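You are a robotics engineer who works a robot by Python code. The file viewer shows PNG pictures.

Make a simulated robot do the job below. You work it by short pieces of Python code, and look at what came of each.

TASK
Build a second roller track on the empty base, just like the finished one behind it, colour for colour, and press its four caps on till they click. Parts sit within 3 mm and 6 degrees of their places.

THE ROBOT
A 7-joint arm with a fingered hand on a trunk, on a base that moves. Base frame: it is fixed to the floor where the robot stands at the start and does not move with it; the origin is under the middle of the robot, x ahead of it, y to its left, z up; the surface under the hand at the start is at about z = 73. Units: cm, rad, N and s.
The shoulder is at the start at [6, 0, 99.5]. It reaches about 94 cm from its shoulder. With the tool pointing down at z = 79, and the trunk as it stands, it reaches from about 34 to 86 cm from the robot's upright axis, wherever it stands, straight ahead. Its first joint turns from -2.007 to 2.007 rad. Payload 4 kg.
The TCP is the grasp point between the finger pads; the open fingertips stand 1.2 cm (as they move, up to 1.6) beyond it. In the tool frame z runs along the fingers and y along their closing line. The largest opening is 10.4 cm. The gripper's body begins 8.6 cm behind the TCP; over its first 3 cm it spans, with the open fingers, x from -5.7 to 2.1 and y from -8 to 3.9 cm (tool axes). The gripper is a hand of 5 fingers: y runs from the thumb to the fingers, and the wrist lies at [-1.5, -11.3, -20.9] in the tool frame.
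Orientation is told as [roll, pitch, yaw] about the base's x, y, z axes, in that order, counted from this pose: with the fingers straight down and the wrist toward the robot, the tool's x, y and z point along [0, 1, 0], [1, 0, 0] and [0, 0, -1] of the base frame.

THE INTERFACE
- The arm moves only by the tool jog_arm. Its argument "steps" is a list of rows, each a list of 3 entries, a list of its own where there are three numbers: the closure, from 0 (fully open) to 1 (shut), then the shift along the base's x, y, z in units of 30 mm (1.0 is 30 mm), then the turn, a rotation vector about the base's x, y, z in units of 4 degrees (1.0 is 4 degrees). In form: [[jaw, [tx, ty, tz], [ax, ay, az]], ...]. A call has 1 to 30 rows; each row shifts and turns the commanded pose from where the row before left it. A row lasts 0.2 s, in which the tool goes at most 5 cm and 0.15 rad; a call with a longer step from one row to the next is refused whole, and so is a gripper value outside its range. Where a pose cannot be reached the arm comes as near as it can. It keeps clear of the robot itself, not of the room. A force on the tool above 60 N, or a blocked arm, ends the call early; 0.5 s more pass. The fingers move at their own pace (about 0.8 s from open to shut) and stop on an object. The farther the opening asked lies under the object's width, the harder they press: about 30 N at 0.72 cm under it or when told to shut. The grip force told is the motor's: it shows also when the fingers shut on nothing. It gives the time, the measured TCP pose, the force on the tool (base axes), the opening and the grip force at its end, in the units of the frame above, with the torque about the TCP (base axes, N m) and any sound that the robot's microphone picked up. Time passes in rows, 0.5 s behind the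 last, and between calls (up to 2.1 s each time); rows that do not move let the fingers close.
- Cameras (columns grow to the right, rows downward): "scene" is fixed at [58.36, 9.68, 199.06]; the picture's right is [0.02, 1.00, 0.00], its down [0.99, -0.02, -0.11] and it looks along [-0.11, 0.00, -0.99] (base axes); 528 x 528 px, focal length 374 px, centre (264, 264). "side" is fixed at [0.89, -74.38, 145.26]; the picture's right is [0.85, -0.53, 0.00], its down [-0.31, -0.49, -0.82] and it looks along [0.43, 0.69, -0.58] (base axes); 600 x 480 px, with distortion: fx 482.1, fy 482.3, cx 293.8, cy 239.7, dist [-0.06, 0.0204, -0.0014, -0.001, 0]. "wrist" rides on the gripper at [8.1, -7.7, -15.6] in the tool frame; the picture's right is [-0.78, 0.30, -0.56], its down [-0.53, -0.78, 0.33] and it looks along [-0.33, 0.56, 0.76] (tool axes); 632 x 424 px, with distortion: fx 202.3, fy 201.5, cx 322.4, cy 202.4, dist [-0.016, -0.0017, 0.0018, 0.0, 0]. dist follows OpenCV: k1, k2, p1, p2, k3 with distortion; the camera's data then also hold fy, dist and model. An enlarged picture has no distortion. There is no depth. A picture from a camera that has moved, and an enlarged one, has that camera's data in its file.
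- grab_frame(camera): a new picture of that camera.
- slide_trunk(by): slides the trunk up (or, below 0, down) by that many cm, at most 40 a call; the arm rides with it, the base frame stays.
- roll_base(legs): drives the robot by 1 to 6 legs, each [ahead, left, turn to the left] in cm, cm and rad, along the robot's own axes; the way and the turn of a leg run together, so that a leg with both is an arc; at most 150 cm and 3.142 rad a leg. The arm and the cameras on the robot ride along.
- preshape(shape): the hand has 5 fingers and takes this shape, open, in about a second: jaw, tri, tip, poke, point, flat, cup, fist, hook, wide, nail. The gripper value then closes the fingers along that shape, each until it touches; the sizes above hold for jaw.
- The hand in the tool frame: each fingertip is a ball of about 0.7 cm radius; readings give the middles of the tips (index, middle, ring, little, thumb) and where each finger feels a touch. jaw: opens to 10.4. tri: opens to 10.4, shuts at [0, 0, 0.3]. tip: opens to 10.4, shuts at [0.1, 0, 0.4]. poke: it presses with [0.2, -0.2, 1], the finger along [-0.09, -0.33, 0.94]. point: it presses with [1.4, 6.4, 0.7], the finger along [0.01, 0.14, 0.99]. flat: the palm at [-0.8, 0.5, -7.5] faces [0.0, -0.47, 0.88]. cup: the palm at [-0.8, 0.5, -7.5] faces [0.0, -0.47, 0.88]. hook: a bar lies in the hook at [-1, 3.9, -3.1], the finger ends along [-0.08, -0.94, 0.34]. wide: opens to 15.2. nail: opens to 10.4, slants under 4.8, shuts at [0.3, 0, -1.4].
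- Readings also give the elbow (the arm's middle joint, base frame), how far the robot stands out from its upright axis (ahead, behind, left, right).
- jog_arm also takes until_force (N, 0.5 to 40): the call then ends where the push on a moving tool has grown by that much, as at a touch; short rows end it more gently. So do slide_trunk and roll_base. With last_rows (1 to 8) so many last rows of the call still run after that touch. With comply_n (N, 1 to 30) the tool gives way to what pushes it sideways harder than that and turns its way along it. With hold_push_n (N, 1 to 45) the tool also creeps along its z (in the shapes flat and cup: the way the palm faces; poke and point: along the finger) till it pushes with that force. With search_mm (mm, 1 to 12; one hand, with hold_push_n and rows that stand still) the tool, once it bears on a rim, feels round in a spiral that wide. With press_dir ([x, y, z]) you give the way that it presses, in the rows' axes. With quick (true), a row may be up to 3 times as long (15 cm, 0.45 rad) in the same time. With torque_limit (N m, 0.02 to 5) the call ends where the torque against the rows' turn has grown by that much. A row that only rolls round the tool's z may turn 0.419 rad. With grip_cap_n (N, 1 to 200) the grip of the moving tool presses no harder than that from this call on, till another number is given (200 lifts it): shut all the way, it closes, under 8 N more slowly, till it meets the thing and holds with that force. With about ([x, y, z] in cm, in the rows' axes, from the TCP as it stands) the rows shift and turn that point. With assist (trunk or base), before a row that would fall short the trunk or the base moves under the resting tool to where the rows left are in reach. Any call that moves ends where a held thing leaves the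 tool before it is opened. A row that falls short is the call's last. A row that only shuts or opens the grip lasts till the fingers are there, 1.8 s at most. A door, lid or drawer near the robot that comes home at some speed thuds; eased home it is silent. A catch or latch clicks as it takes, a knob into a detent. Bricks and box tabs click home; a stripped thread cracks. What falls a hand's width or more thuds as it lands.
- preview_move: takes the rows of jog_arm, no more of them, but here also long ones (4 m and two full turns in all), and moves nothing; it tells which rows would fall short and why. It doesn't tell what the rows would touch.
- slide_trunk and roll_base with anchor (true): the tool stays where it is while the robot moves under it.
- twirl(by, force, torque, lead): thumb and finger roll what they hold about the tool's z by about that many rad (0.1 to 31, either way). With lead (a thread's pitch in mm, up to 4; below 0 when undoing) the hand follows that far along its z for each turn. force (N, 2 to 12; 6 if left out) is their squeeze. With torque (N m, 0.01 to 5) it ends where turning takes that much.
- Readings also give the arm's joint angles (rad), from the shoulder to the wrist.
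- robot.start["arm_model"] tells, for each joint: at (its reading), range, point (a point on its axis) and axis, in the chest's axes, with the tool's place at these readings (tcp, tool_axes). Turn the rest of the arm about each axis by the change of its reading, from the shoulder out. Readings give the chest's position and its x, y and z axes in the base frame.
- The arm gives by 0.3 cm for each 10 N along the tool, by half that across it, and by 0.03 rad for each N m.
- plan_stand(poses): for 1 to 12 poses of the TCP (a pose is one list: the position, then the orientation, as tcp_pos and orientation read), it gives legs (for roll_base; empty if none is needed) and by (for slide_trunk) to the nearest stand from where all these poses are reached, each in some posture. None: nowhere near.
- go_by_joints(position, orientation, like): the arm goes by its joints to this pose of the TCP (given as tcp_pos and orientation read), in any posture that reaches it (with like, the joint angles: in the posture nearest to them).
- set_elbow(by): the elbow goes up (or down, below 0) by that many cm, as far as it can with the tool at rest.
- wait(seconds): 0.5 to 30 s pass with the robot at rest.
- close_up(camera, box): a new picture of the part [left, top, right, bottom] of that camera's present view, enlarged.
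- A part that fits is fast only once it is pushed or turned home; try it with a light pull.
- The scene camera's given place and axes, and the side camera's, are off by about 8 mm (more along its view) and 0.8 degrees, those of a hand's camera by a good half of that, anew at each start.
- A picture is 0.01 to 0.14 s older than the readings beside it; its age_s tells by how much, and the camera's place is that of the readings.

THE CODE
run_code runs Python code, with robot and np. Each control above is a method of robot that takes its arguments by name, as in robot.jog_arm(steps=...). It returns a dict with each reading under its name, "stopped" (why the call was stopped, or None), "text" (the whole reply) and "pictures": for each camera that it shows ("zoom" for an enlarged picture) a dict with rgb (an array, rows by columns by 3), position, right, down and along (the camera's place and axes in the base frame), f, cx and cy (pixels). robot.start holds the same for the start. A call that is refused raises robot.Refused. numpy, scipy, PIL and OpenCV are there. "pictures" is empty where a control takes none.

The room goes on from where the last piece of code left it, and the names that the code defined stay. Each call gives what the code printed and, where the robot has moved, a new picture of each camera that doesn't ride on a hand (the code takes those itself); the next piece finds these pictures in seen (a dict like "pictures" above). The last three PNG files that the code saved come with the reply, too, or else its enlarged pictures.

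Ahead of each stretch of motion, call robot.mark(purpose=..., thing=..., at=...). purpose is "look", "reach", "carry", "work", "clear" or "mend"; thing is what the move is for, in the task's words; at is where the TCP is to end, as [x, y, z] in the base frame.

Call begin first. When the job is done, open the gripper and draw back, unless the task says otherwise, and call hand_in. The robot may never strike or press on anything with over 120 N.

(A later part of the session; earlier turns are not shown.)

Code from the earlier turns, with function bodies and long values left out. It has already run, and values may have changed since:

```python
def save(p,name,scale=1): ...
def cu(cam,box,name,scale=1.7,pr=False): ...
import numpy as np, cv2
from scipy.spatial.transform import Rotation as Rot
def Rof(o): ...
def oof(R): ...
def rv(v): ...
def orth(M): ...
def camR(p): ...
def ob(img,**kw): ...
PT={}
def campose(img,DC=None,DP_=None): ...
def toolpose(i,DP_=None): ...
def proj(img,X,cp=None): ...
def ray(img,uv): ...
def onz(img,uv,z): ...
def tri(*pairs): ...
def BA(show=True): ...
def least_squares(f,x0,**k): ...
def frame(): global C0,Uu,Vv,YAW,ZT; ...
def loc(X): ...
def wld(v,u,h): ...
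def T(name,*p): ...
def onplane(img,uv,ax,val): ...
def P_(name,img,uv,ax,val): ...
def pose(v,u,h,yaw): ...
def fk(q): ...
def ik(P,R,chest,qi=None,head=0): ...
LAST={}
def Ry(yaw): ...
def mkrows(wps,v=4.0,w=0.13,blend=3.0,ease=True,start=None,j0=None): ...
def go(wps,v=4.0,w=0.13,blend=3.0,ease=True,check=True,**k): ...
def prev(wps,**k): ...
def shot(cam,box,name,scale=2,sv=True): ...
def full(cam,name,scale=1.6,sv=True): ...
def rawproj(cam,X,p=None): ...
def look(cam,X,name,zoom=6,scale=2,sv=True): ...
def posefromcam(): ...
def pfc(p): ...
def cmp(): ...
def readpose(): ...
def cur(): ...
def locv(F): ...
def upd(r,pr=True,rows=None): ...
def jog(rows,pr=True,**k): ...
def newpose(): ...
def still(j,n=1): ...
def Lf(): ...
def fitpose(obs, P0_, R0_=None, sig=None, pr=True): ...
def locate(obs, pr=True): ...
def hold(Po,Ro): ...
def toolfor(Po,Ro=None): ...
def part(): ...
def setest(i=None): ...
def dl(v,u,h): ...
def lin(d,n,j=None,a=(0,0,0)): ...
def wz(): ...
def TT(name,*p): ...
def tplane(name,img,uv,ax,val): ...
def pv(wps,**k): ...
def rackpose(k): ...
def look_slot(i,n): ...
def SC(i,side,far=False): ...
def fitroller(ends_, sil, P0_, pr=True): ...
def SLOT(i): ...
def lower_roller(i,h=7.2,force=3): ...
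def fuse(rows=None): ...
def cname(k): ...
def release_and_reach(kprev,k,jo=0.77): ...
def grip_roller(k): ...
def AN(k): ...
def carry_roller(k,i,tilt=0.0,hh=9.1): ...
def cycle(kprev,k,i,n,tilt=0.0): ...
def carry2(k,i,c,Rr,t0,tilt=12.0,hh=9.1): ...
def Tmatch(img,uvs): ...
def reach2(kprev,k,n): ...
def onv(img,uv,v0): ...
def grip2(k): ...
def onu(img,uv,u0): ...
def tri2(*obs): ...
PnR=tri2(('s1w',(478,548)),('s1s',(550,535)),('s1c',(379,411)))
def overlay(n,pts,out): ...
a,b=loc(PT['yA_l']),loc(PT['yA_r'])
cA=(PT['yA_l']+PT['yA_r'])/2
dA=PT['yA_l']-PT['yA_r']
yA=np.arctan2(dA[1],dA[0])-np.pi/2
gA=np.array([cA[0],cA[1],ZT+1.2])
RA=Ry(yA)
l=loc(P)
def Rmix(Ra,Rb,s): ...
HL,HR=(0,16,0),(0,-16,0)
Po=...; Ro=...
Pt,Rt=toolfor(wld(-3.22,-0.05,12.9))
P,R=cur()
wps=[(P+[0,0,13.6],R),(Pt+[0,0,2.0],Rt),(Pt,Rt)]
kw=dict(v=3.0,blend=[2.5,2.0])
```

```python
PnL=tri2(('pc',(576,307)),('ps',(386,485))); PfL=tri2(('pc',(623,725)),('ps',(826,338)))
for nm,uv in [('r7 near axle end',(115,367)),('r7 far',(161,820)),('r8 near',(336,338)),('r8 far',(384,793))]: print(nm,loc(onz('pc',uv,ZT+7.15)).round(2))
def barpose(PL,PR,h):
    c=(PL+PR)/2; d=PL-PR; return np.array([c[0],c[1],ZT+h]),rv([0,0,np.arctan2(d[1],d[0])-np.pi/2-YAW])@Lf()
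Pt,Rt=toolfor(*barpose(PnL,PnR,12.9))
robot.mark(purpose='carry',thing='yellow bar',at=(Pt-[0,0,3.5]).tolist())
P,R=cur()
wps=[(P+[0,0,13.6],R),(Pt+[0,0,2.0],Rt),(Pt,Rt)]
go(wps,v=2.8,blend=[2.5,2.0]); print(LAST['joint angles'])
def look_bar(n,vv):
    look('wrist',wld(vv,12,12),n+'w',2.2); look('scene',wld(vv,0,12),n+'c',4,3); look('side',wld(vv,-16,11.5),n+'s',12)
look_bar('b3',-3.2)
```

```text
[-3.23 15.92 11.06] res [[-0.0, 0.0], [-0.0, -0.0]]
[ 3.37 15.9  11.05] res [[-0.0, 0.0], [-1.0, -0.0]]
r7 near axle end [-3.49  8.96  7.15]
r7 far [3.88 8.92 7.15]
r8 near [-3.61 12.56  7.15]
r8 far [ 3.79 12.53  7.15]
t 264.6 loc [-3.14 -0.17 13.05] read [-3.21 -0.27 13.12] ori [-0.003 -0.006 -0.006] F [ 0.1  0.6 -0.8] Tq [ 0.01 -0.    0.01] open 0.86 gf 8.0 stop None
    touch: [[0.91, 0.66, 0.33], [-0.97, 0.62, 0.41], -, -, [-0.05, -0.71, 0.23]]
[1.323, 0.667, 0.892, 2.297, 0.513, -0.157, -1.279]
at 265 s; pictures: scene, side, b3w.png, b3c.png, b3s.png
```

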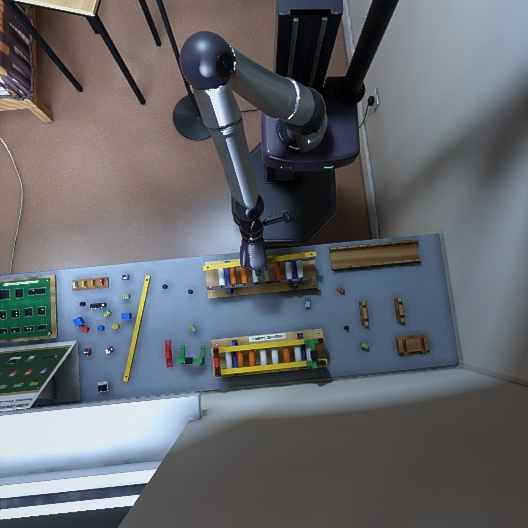

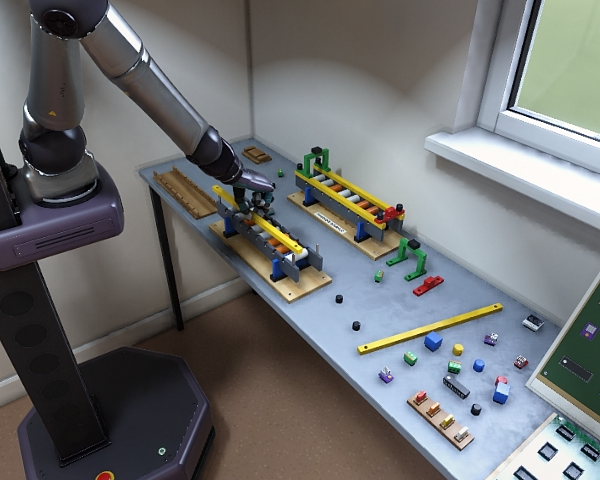

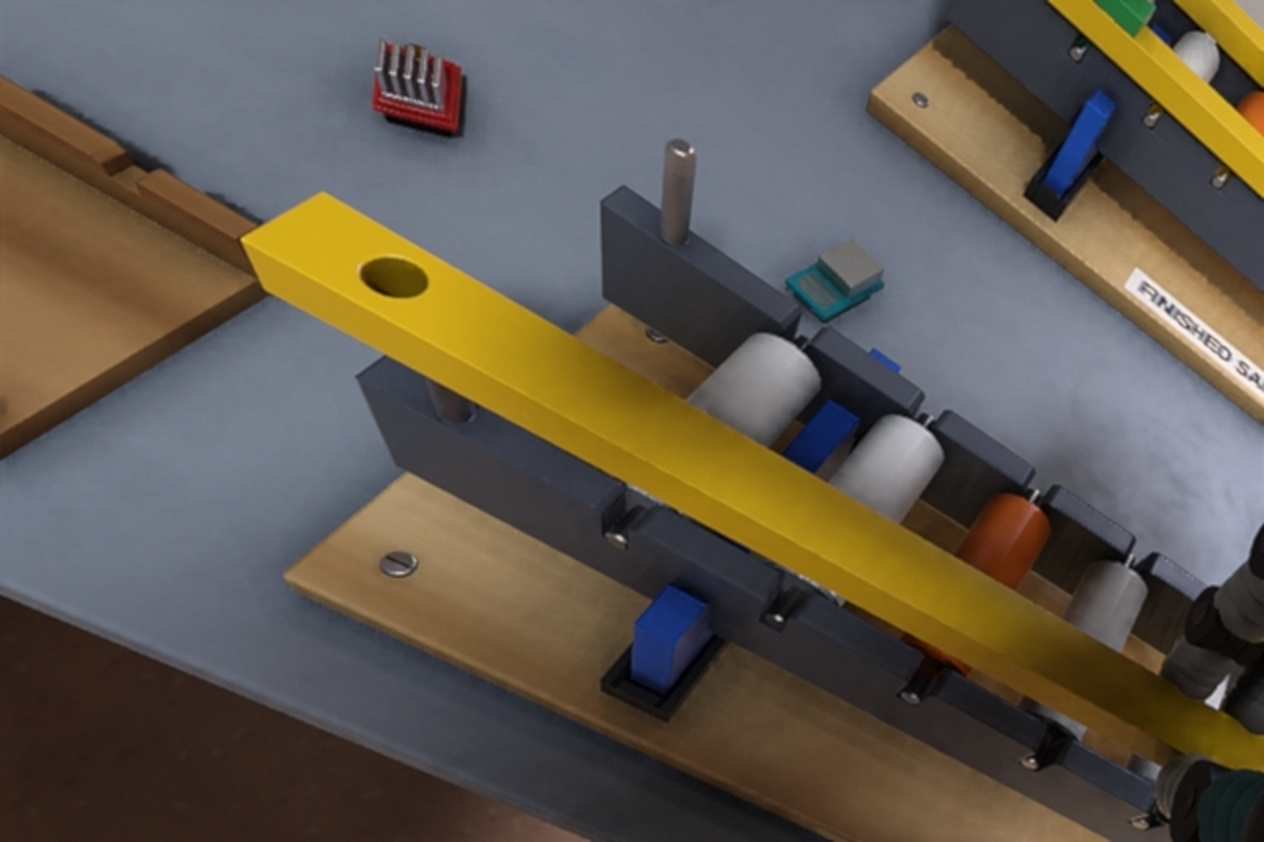

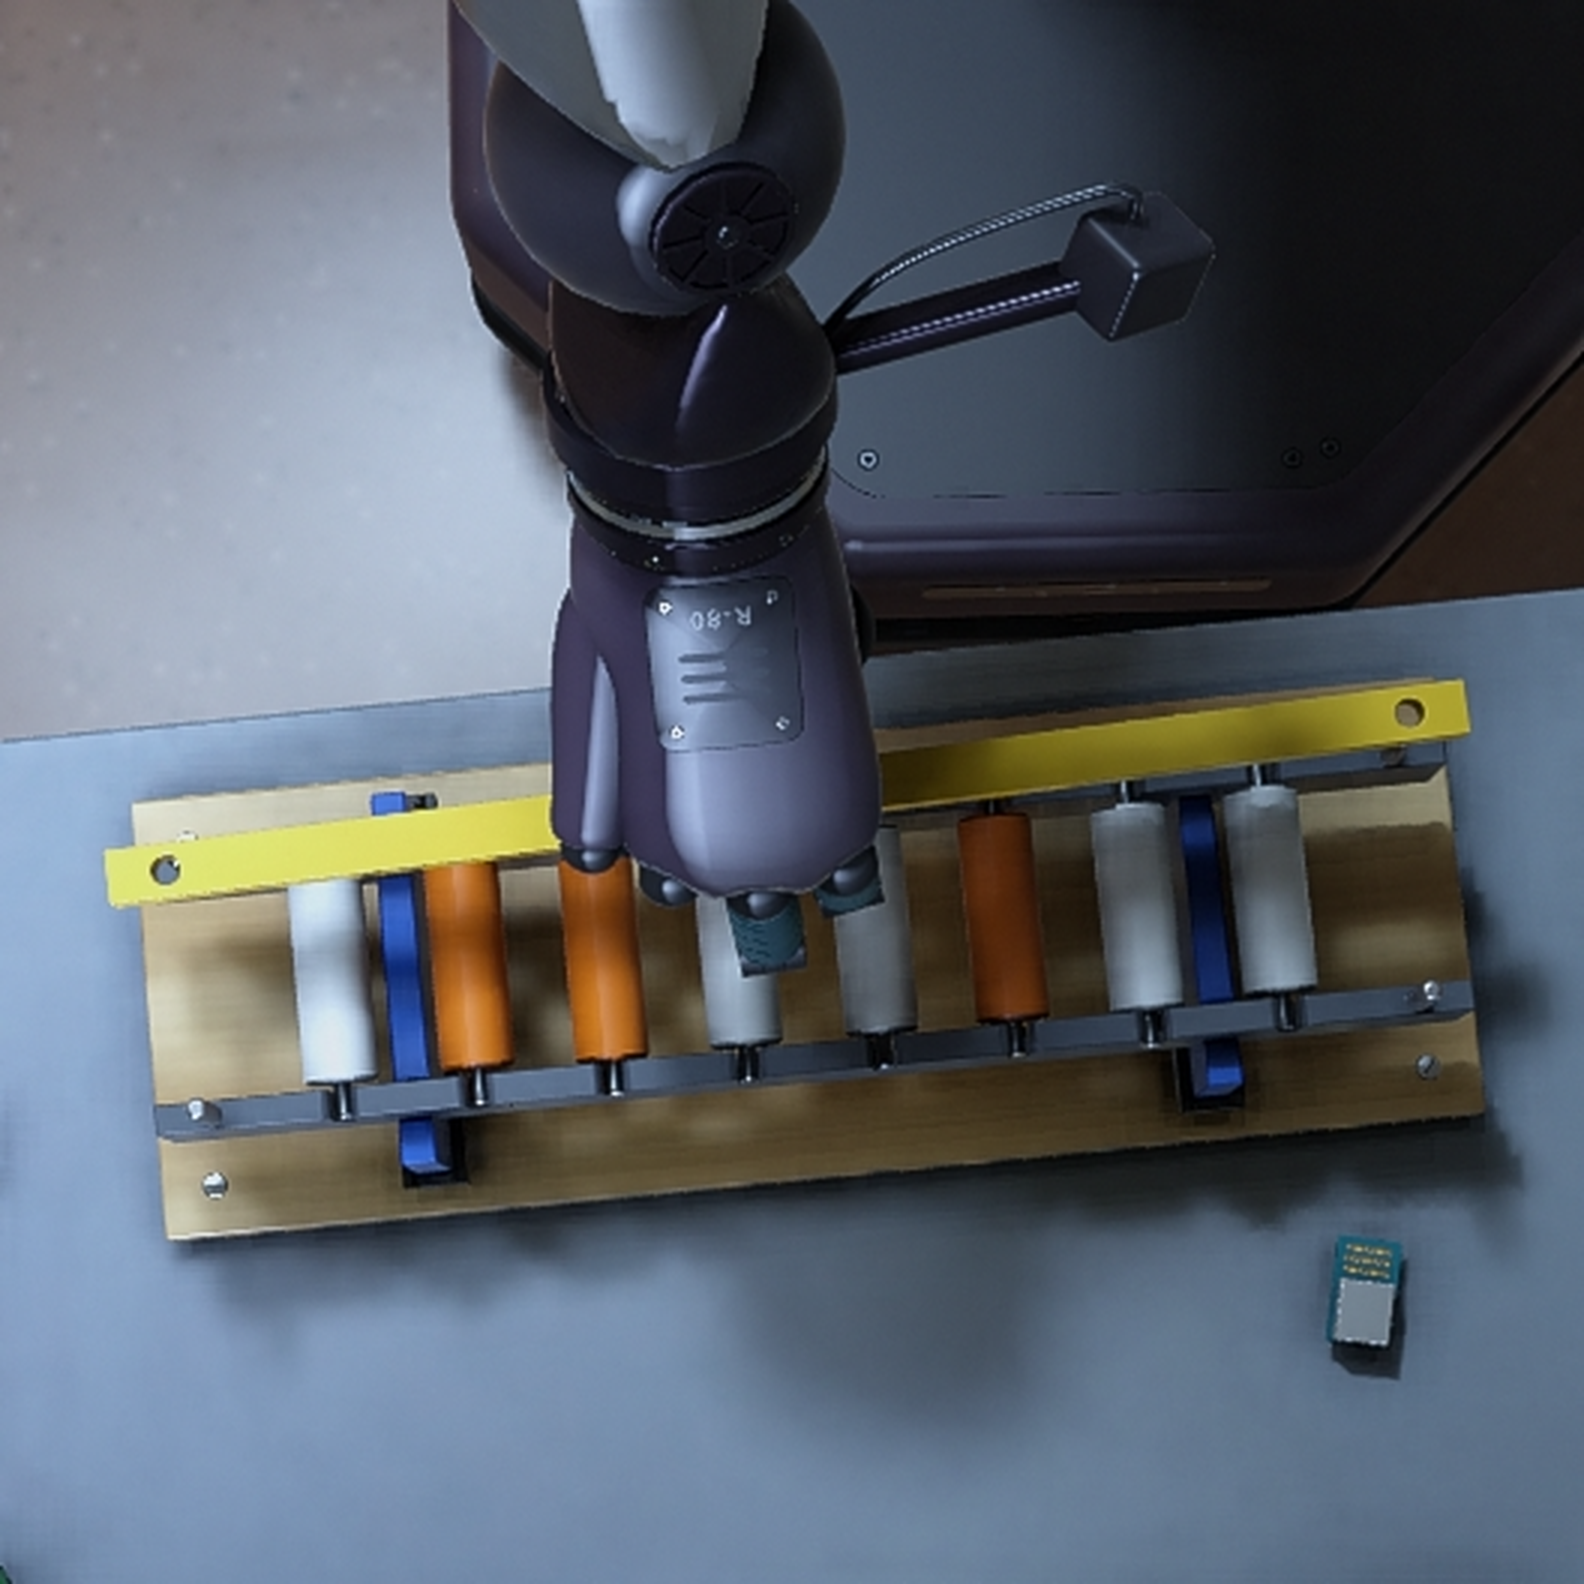

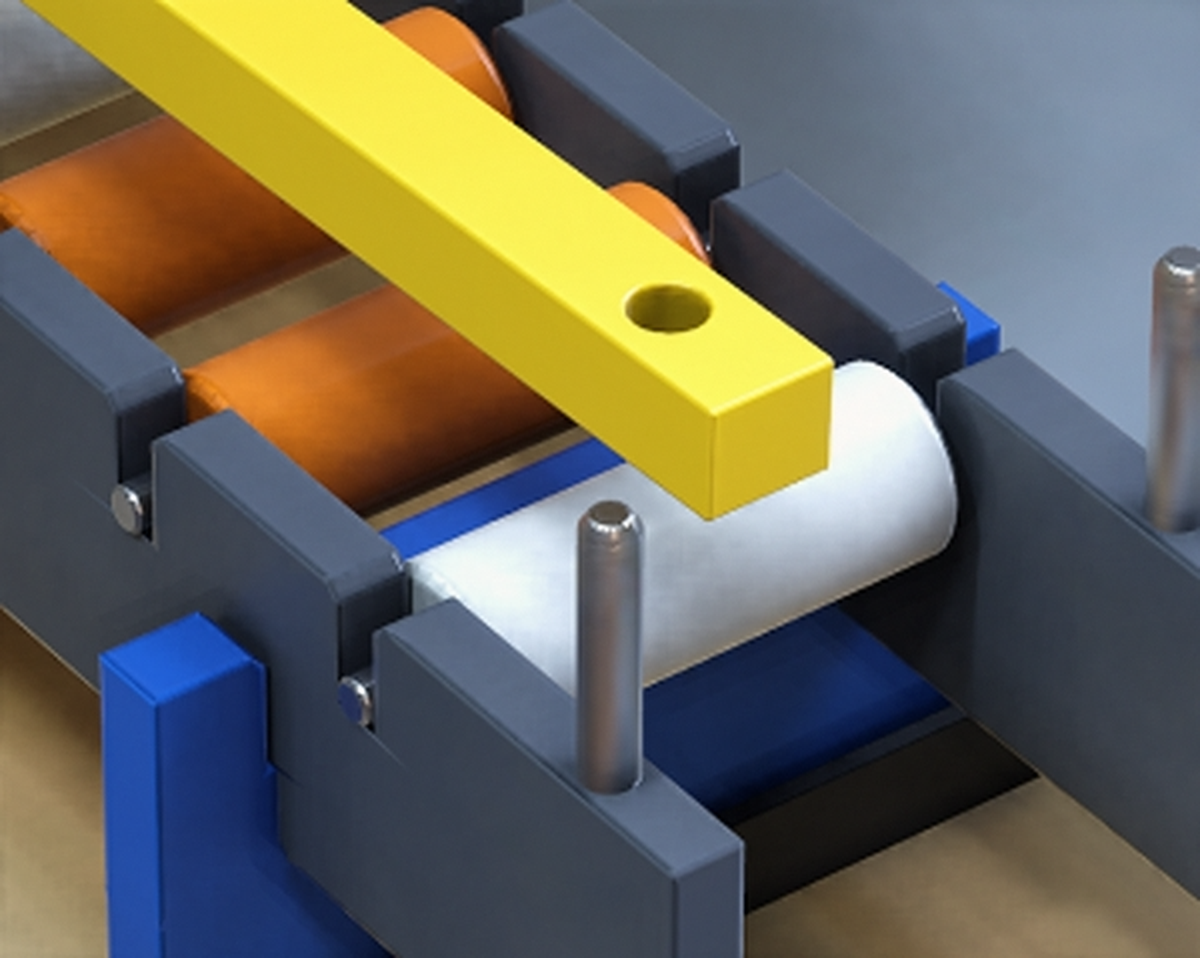

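```python
locate(Tmatch('b3c',[(665,608),(772,597),(677,733),(783,723)])+[('b3w','b_nl',(398,564)),('b3w',PfL,(680,147))])
obs=[('b3c',HL,(1409,712)),('b3c',HR,(165,870)),('b3s',HR,(668,309)),('b3w',HL,(394,277)),
('b3s',(-.7,-17.5,0),(714,416)),('b3s',(.7,-17.5,0),(832,365)),('b3s',(-.7,-17.5,-1.2),(710,519)),
('b3w',(-.7,17.5,0),(241,238)),('b3w',(.7,17.5,0),(323,191)),('b3w',(-.7,17.5,-1.2),(265,293))]
Po,Ro=fitpose(obs,part()[0]); hold(Po,Ro)
print(loc(Po+Ro@np.array([0,16,-1.2])).round(2),loc(Po+Ro@np.array([0,-16,-1.2])).round(2))
print(onu('b3s',(610,513),-16.06),onu('b3s',(1184,258),-16.1))
```

```text
hand [-3.08 -0.14 13.03] moved [ 0.06  0.04 -0.02] [-0.0007  0.     -0.0009] res [-1.  0.  0. -1. -1.  0. -1.  0. -0. -1.  2.  1.]
part at [-3.1  -0.1  12.91] tilt deg (about v,u,z) [-0.47  1.97  1.73] sd [0.02 0.04 0.05] [0.11 1.02 0.04]
  res [ 0.  2. -0.  0.  0. -0.  2.  1. -2. -1.  5. -4. -2.  8. -2.  1.  0. -0. -1. -2.]
in tool [ 0.03 -0.03  0.12]
[-3.63 15.88 11.59] [ -2.66 -16.1   11.83]
[ -3.22 -16.06  11.03] [  3.28 -16.1   11.06]
at 265 s; pictures: none, as the robot has not moved
```

```python
def barobs(w,hb,L,obs): return [(i,(m[0]*w/0.7,np.sign(m[1])*L if abs(m[1])>17 else m[1],m[2]*hb/1.2),uv) for i,m,uv in obs]
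def ff(x):
    R=rv(x[3:6])@Ro; P=Po+x[:3]
    return np.concatenate([proj(i,P+R@np.array(m,float))-np.array(uv) for i,m,uv in barobs(x[6],x[7],x[8],obs)])
s=least_squares(ff,[0,0,0,0,0,0,.7,1.2,17.5]); print(s.x.round(3),s.fun.round(0))
BW,BH,BL=s.x[6:]
Po,Ro=fitpose(barobs(BW,BH,BL,obs),Po); hold(Po,Ro)
print(loc(Po+Ro@np.array([0,16,-BH])).round(2),loc(Po+Ro@np.array([0,-16,-BH])).round(2))
```

```text
[-0.015 -0.011  0.017  0.002 -0.001  0.001  0.666  1.127 17.47 ] [-0.  0. -0.  0.  0.  2.  1.  1. -0. -1.  0. -2. -0.  1.  1.  0. -1.  1. -0. -6.]
part at [-3.12 -0.11 12.93] tilt deg (about v,u,z) [-0.36  2.05  1.78] sd [0.02 0.04 0.05] [0.11 0.99 0.04]
  res [-0.  0. -0.  0.  0.  2.  1.  1. -0. -1.  0. -2. -1.  1.  1.  1. -1.  2. -1. -5.]
in tool [ 0.02 -0.05  0.1 ]
[-3.66 15.87 11.71] [ -2.66 -16.11  11.89]
at 265 s; pictures: none, as the robot has not moved
```

```python
PnR=wld(-3.22,-16.07,11.04)
def fixroll(Ro,keep=0.5):
    e=Rot.from_matrix(Lf().T@Ro).as_rotvec(); e[1]*=keep; return Lf()@rv(e)
hold(Po,fixroll(Ro,0.4))
Pt,Rt=toolfor(*barpose(PnL,PnR,11.05+0.3+1.15))
go([(Pt,Rt)],v=0.3,w=0.015,ease=False); 
look_bar('b4',-3.2)
```

```text
in tool [ 0.02 -0.05  0.1 ]
t 265.6 loc [-3.19 -0.11 12.64] read [-3.27 -0.2  12.78] ori [ 0.004 -0.018 -0.034] F [-1.1 -0.4 -1. ] Tq [-0.03 -0.02 -0.03] open 0.86 gf 8.2 stop None
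    touch: [[0.89, 0.55, 0.39], [-0.9, 0.67, 0.39], -, -, [-0.1, -0.73, 0.4]]
at 266 s; pictures: scene, side, b4w.png, b4c.png, b4s.png
```

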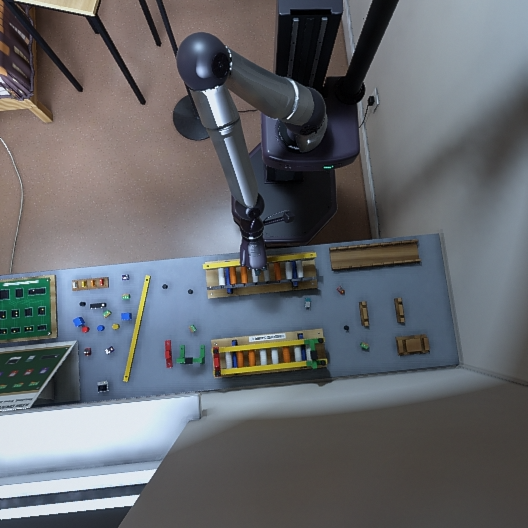

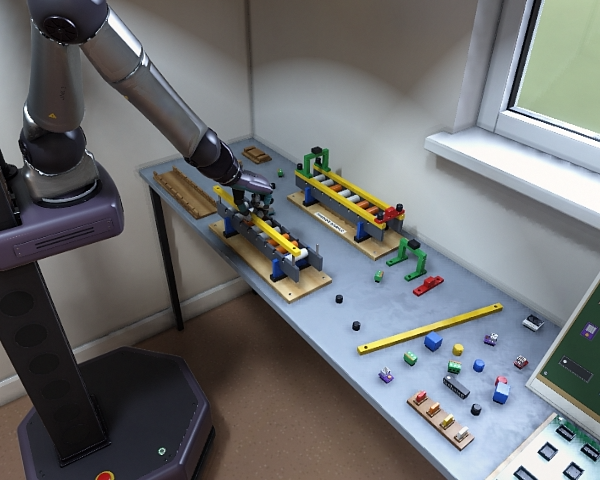

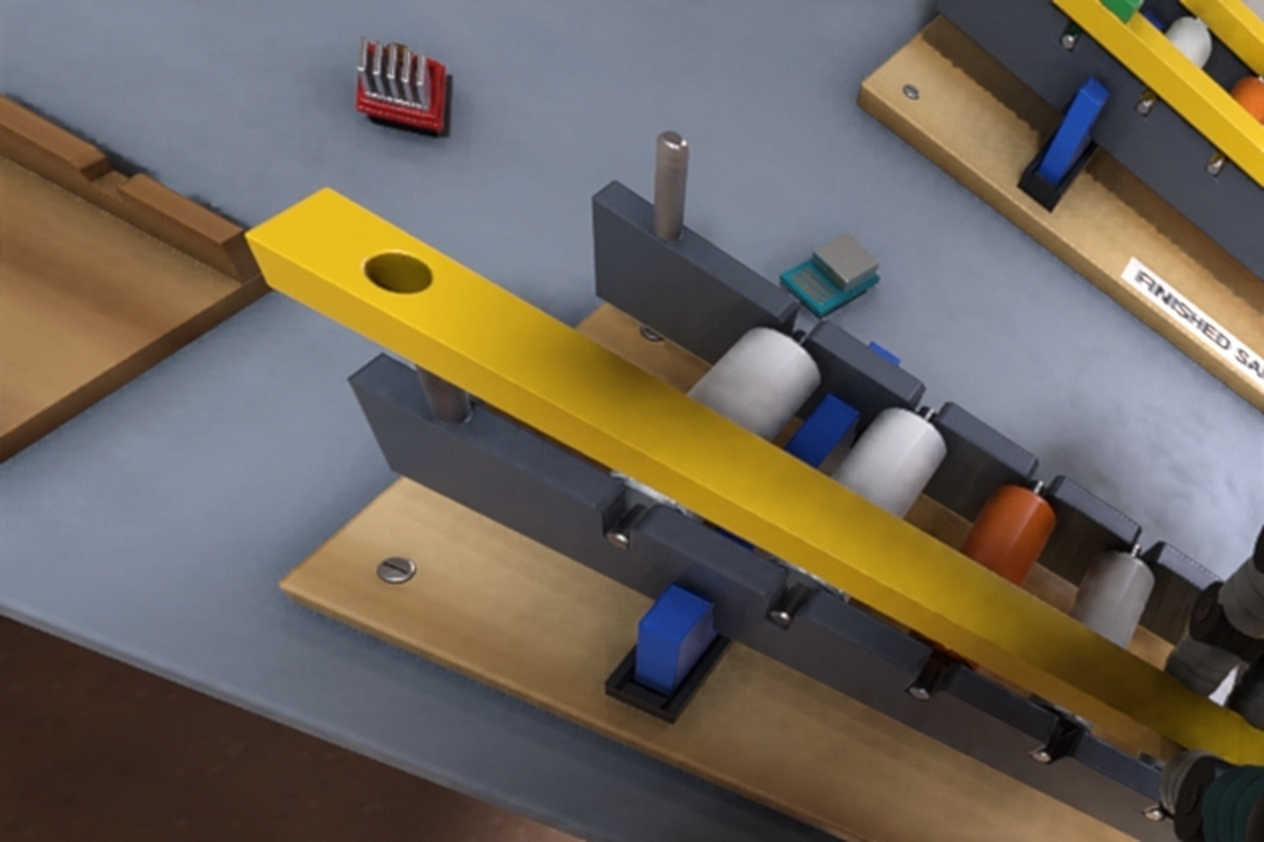

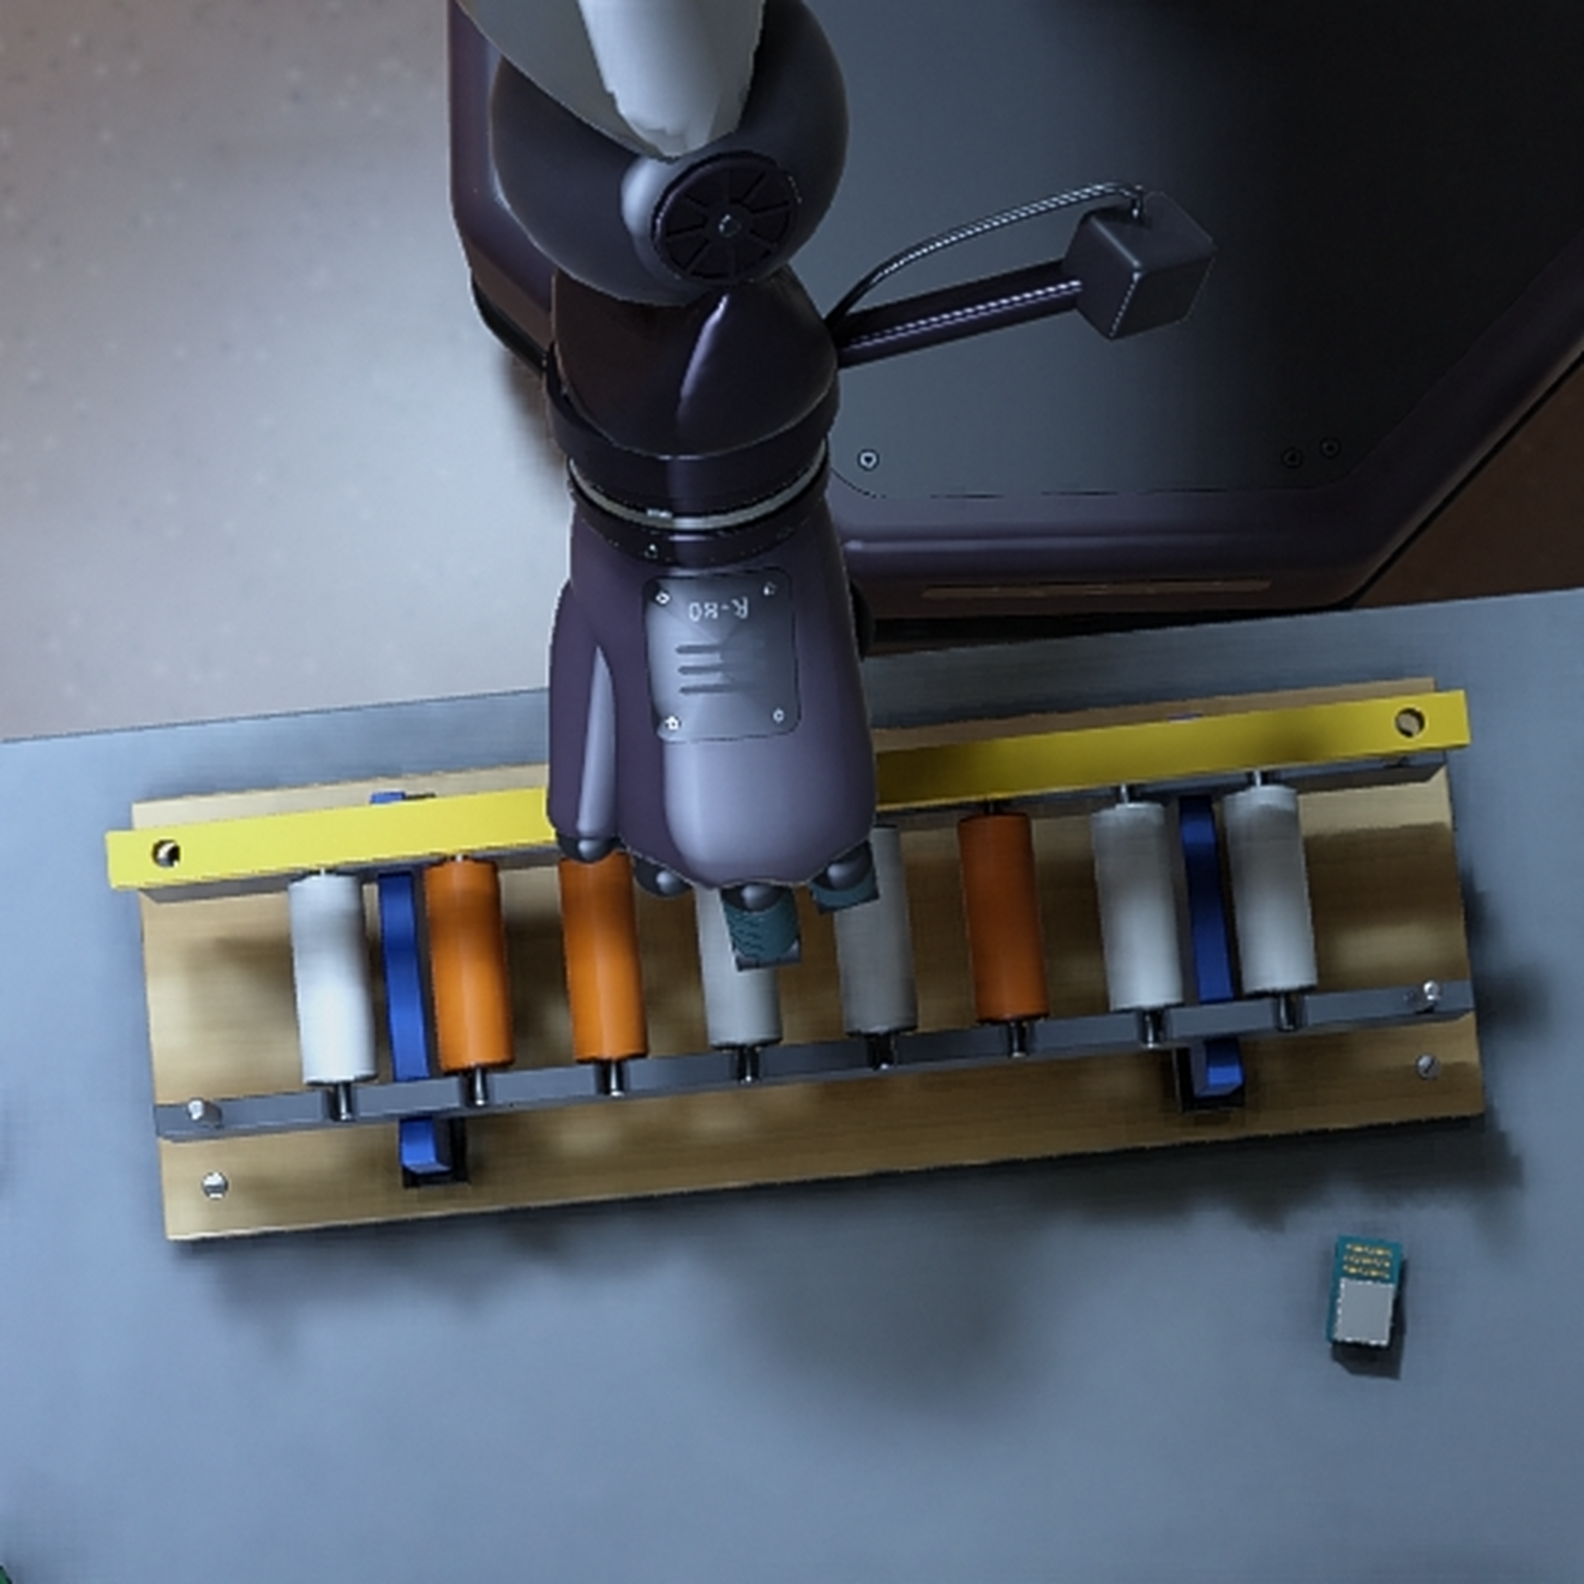

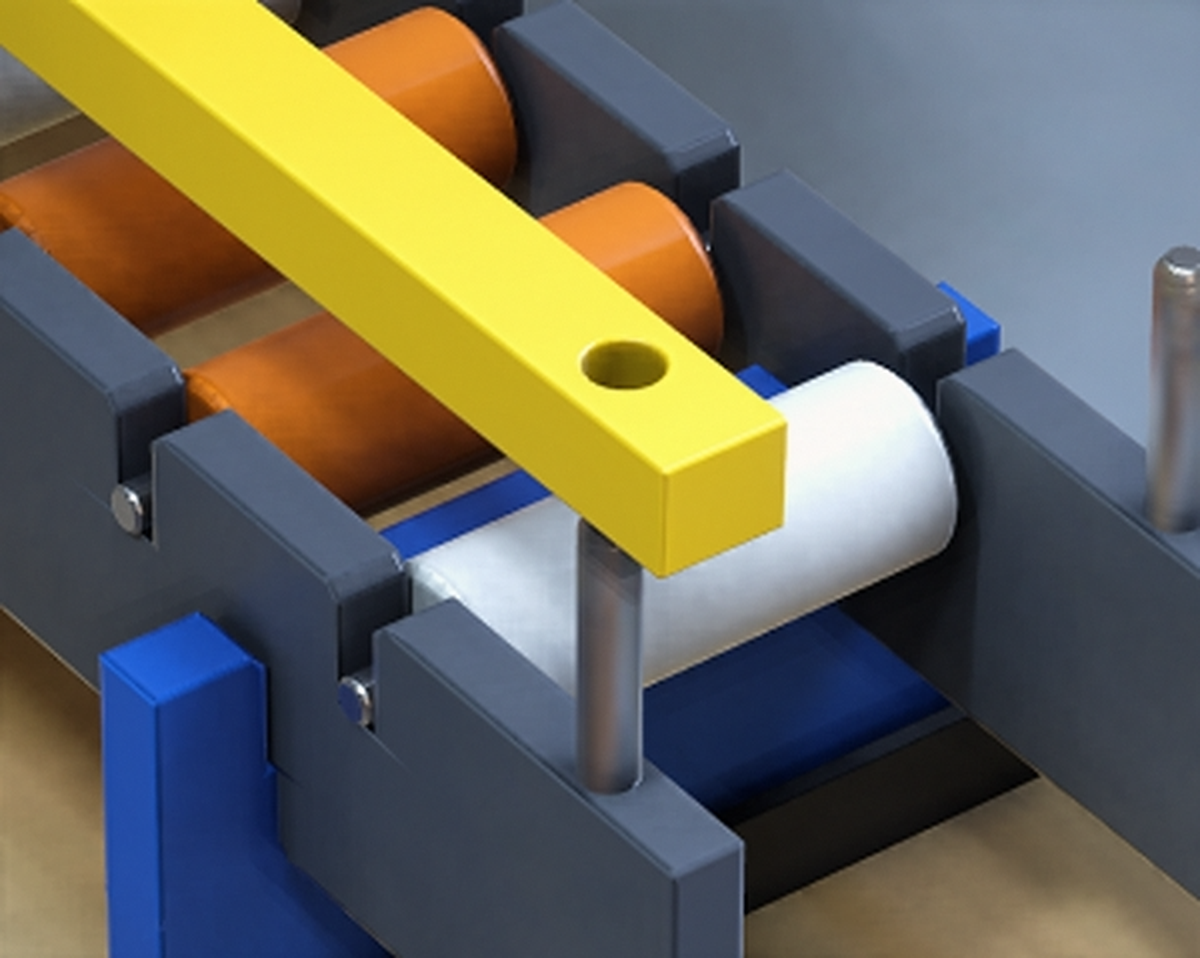

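```python
locate(Tmatch('b4c',[(662,598),(770,588),(672,723),(779,715)])+[('b4w','b_nl',(395,570)),('b4w',PfL,(672,139))])
obs=[('b4c',HL,(1409,722)),('b4c',HR,(166,853)),('b4s',HR,(625,365)),('b4w',HL,(398,273)),
('b4s',(-.7,-17.5,0),(666,474)),('b4s',(.7,-17.5,0),(786,422)),('b4s',(-.7,-17.5,-1.2),(662,578)),
('b4w',(-.7,17.5,0),(246,234)),('b4w',(.7,17.5,0),(328,187)),('b4w',(-.7,17.5,-1.2),(270,287))]
Po,Ro=fitpose(barobs(BW,BH,BL,obs),part()[0]); hold(Po,Ro)
print(loc(Po+Ro@np.array([0,16,-BH])).round(2),loc(Po+Ro@np.array([0,-16,-BH])).round(2)); print(loc(PnL).round(2),loc(PnR).round(2))
```

```text
hand [-3.22 -0.11 12.61] moved [-0.03 -0.   -0.03] [0.001  0.0019 0.0017] res [ 1. -1.  1. -0.  1. -1. -1. -0. -2.  2. -0. -0.]
part at [-3.24 -0.12 12.61] tilt deg (about v,u,z) [-0.03  1.33  0.46] sd [0.02 0.04 0.05] [0.1  0.97 0.04]
  res [-0.  1. -1.  0. -0.  2.  2.  1. -1. -1.  1. -1.  0. -1.  0.  1. -2.  1. -1. -3.]
in tool [-0.01 -0.02 -0.01]
[-3.39 15.88 11.48] [ -3.13 -16.12  11.5 ]
[-3.23 15.92 11.06] [ -3.22 -16.07  11.04]
at 266 s; pictures: none, as the robot has not moved
```

```python
hold(Po,fixroll(Ro,0.0))
Pb_,Rb_=barpose(PnL,PnR,11.05+0.3+1.15); Rb_=rv([0,0,-0.002])@Rb_
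Pt,Rt=toolfor(Pb_,Rb_)
rows=mkrows([(Pt,Rt)],v=0.2,w=0.006,ease=False)+mkrows([(Pt-[0,0,0.95],Rt)],v=0.25,ease=False,start=(Pt,Rt))
jog(rows,until_force=2.5)
look_bar('b5',-3.2)
```

```text
in tool [-0.01 -0.02 -0.01]
t 267.3 loc [-3.22 -0.07 11.57] read [-3.3  -0.18 11.7 ] ori [ 0.006 -0.015 -0.044] F [ 1.1 -0.8 -0.8] Tq [-0.03 -0.01 -0.01] open 0.85 gf 8.0 stop None
    touch: [[0.93, 0.57, 0.42], [-0.93, 0.7, 0.33], -, -, [-0.07, -0.76, 0.32]]
at 267 s; pictures: scene, side, b5w.png, b5c.png, b5s.png
```

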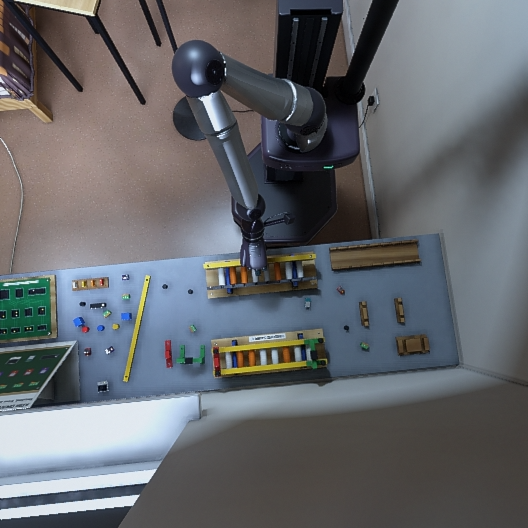

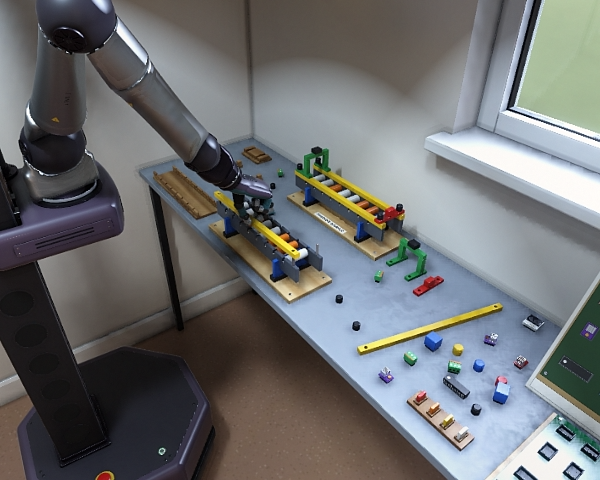

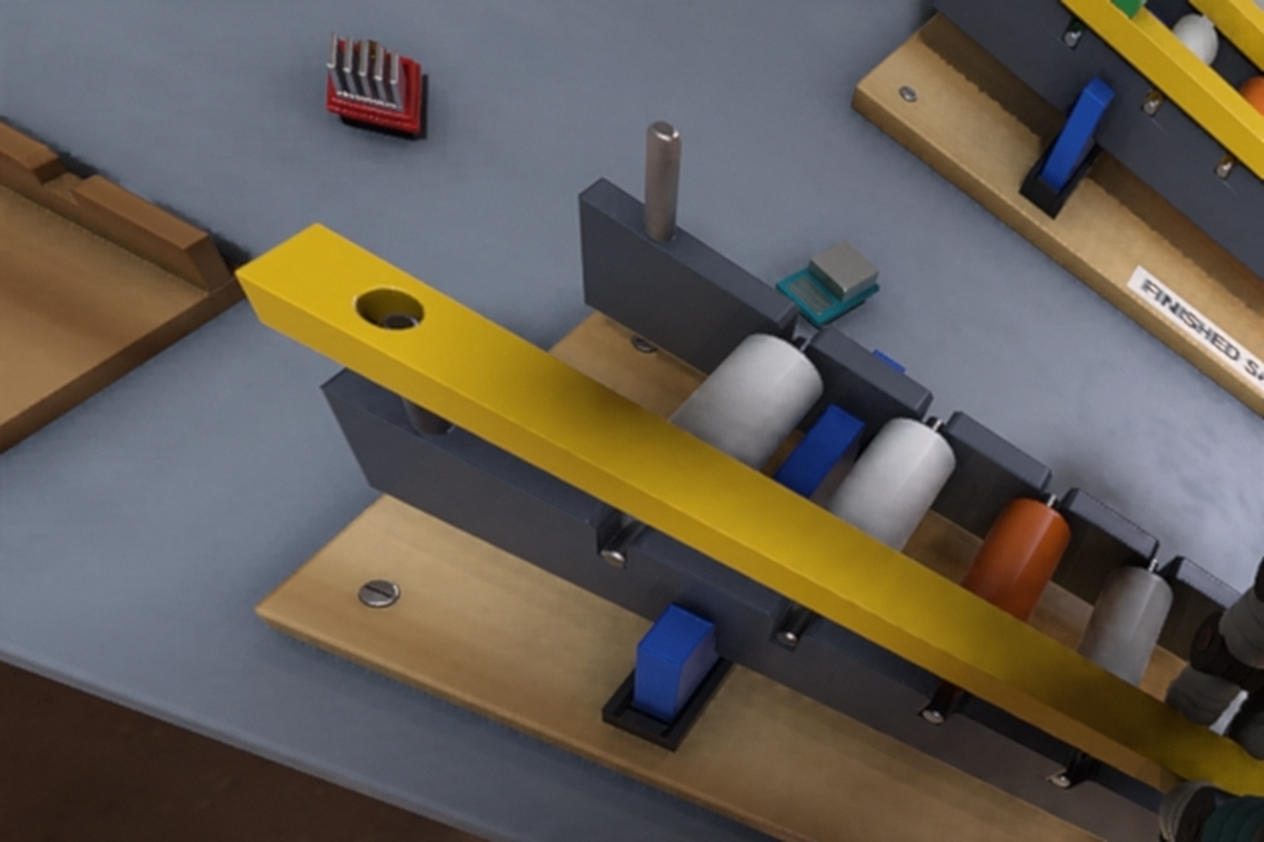

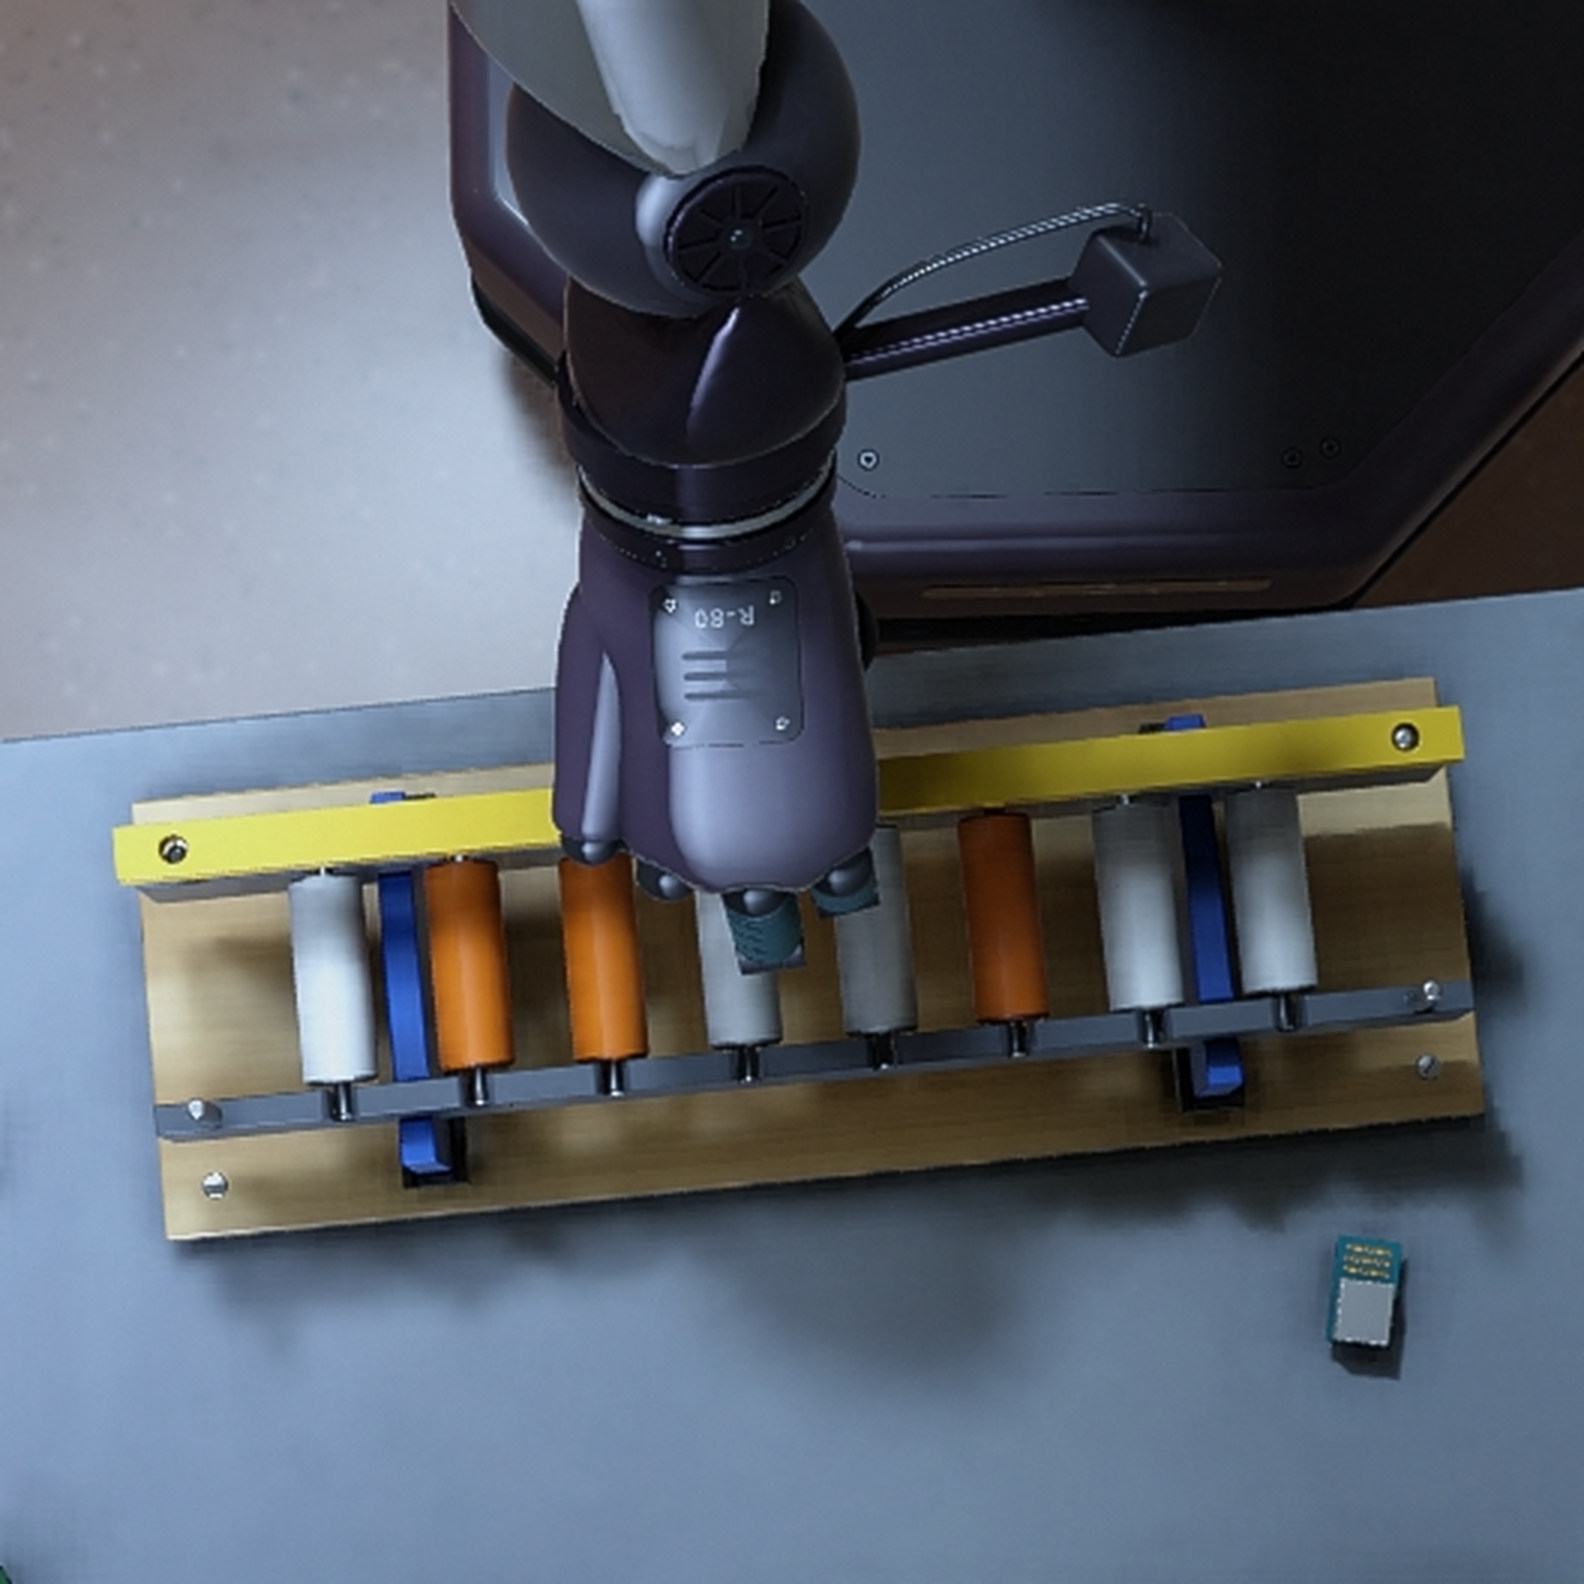

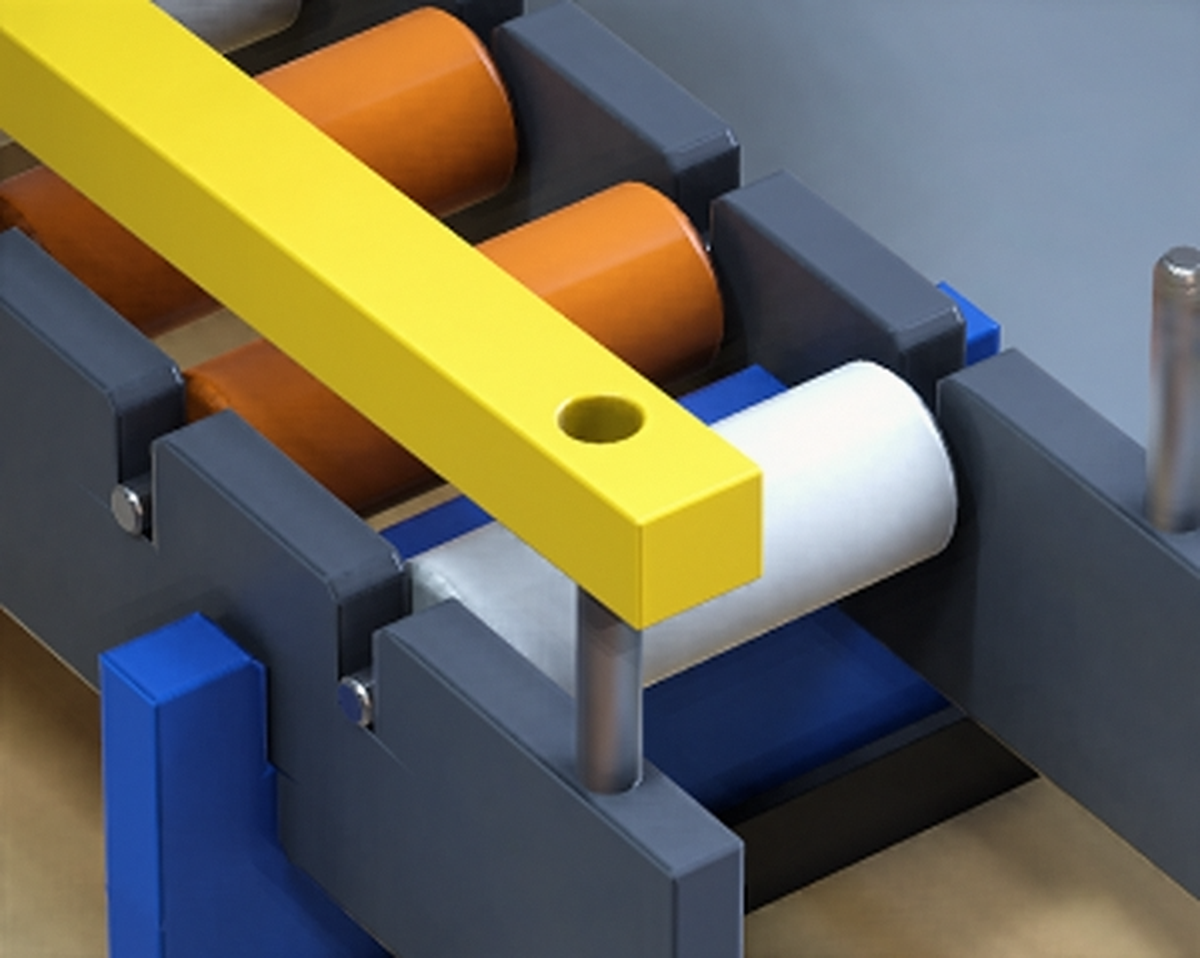

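```python
locate(Tmatch('b5c',[(670,606),(775,597),(678,729),(782,722)])+[('b5w','b_nl',(379,594)),('b5w',PfL,(662,130))])
obs=[('b5c',HL,(1405,737)),('b5c',HR,(173,850)),('b5s',HR,(600,419)),('b5w',HL,(389,309)),
('b5s',(-.7,-17.5,0),(640,526)),('b5s',(.7,-17.5,0),(763,474)),('b5s',(-.7,-17.5,-1.2),(641,630)),
('b5w',(-.7,17.5,0),(235,271)),('b5w',(.7,17.5,0),(318,223)),('b5w',(-.7,17.5,-1.2),(261,322))]
Po,Ro=fitpose(barobs(BW,BH,BL,obs),part()[0]); hold(Po,Ro)
print(loc(Po+Ro@np.array([0,16,-BH])).round(2),loc(Po+Ro@np.array([0,-16,-BH])).round(2)); print(loc(PnL).round(2),loc(PnR).round(2))
```

```text
hand [-3.19 -0.05 11.54] moved [ 0.03  0.03 -0.03] [-0.0005  0.0003 -0.0011] res [-1. -1.  0.  0. -1. -0. -0.  1. -2. -1.  3.  1.]
part at [-3.25  0.01 11.72] tilt deg (about v,u,z) [-1.1   0.94 -0.05] sd [0.03 0.04 0.05] [0.1  0.97 0.04]
  res [ 3. -3. -0. -1.  2.  2.  1. -1.  0. -0. -1. -1. -1. -0.  1.  1. -2.  1.  1. -1.]
in tool [ 0.05 -0.06 -0.17]
[-3.26 15.99 10.28] [ -3.28 -16.01  10.9 ]
[-3.23 15.92 11.06] [ -3.22 -16.07  11.04]
at 267 s; pictures: none, as the robot has not moved
```

```python
hold(Po,fixroll(Ro,0.0))
P,R=cur(); Pa=P+dl(0.045,-0.075,0); Ra=rv([0,0,0.001])@R
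Rb=rv(np.radians(1.1)*Vv)@Ra
rows=mkrows([(Pa,Ra)],v=0.2,w=0.006,ease=False)+mkrows([(Pa-[0,0,1.0],Rb)],v=0.25,w=0.006,ease=False,start=(Pa,Ra))
jog(rows,until_force=3)
look('wrist',wld(-3.2,12,11),'b6w',2.2); look('side',wld(-3.2,-16,11.5),'b6s',12)
```

```text
in tool [ 0.05 -0.06 -0.17]
t 268.8 loc [-3.17 -0.16 10.56] read [-3.22 -0.32 10.67] ori [ 0.023 -0.013 -0.044] F [ 1.1 -0.4 -0.2] Tq [ 0.02 -0.    0.02] open 0.71 gf 8.1 stop None
    touch: [[0.89, 0.56, 0.45], [-0.88, 0.72, 0.31], -, -, [-0.04, -0.77, 0.25]]
at 269 s; pictures: scene, side, b6w.png, b6s.png
```

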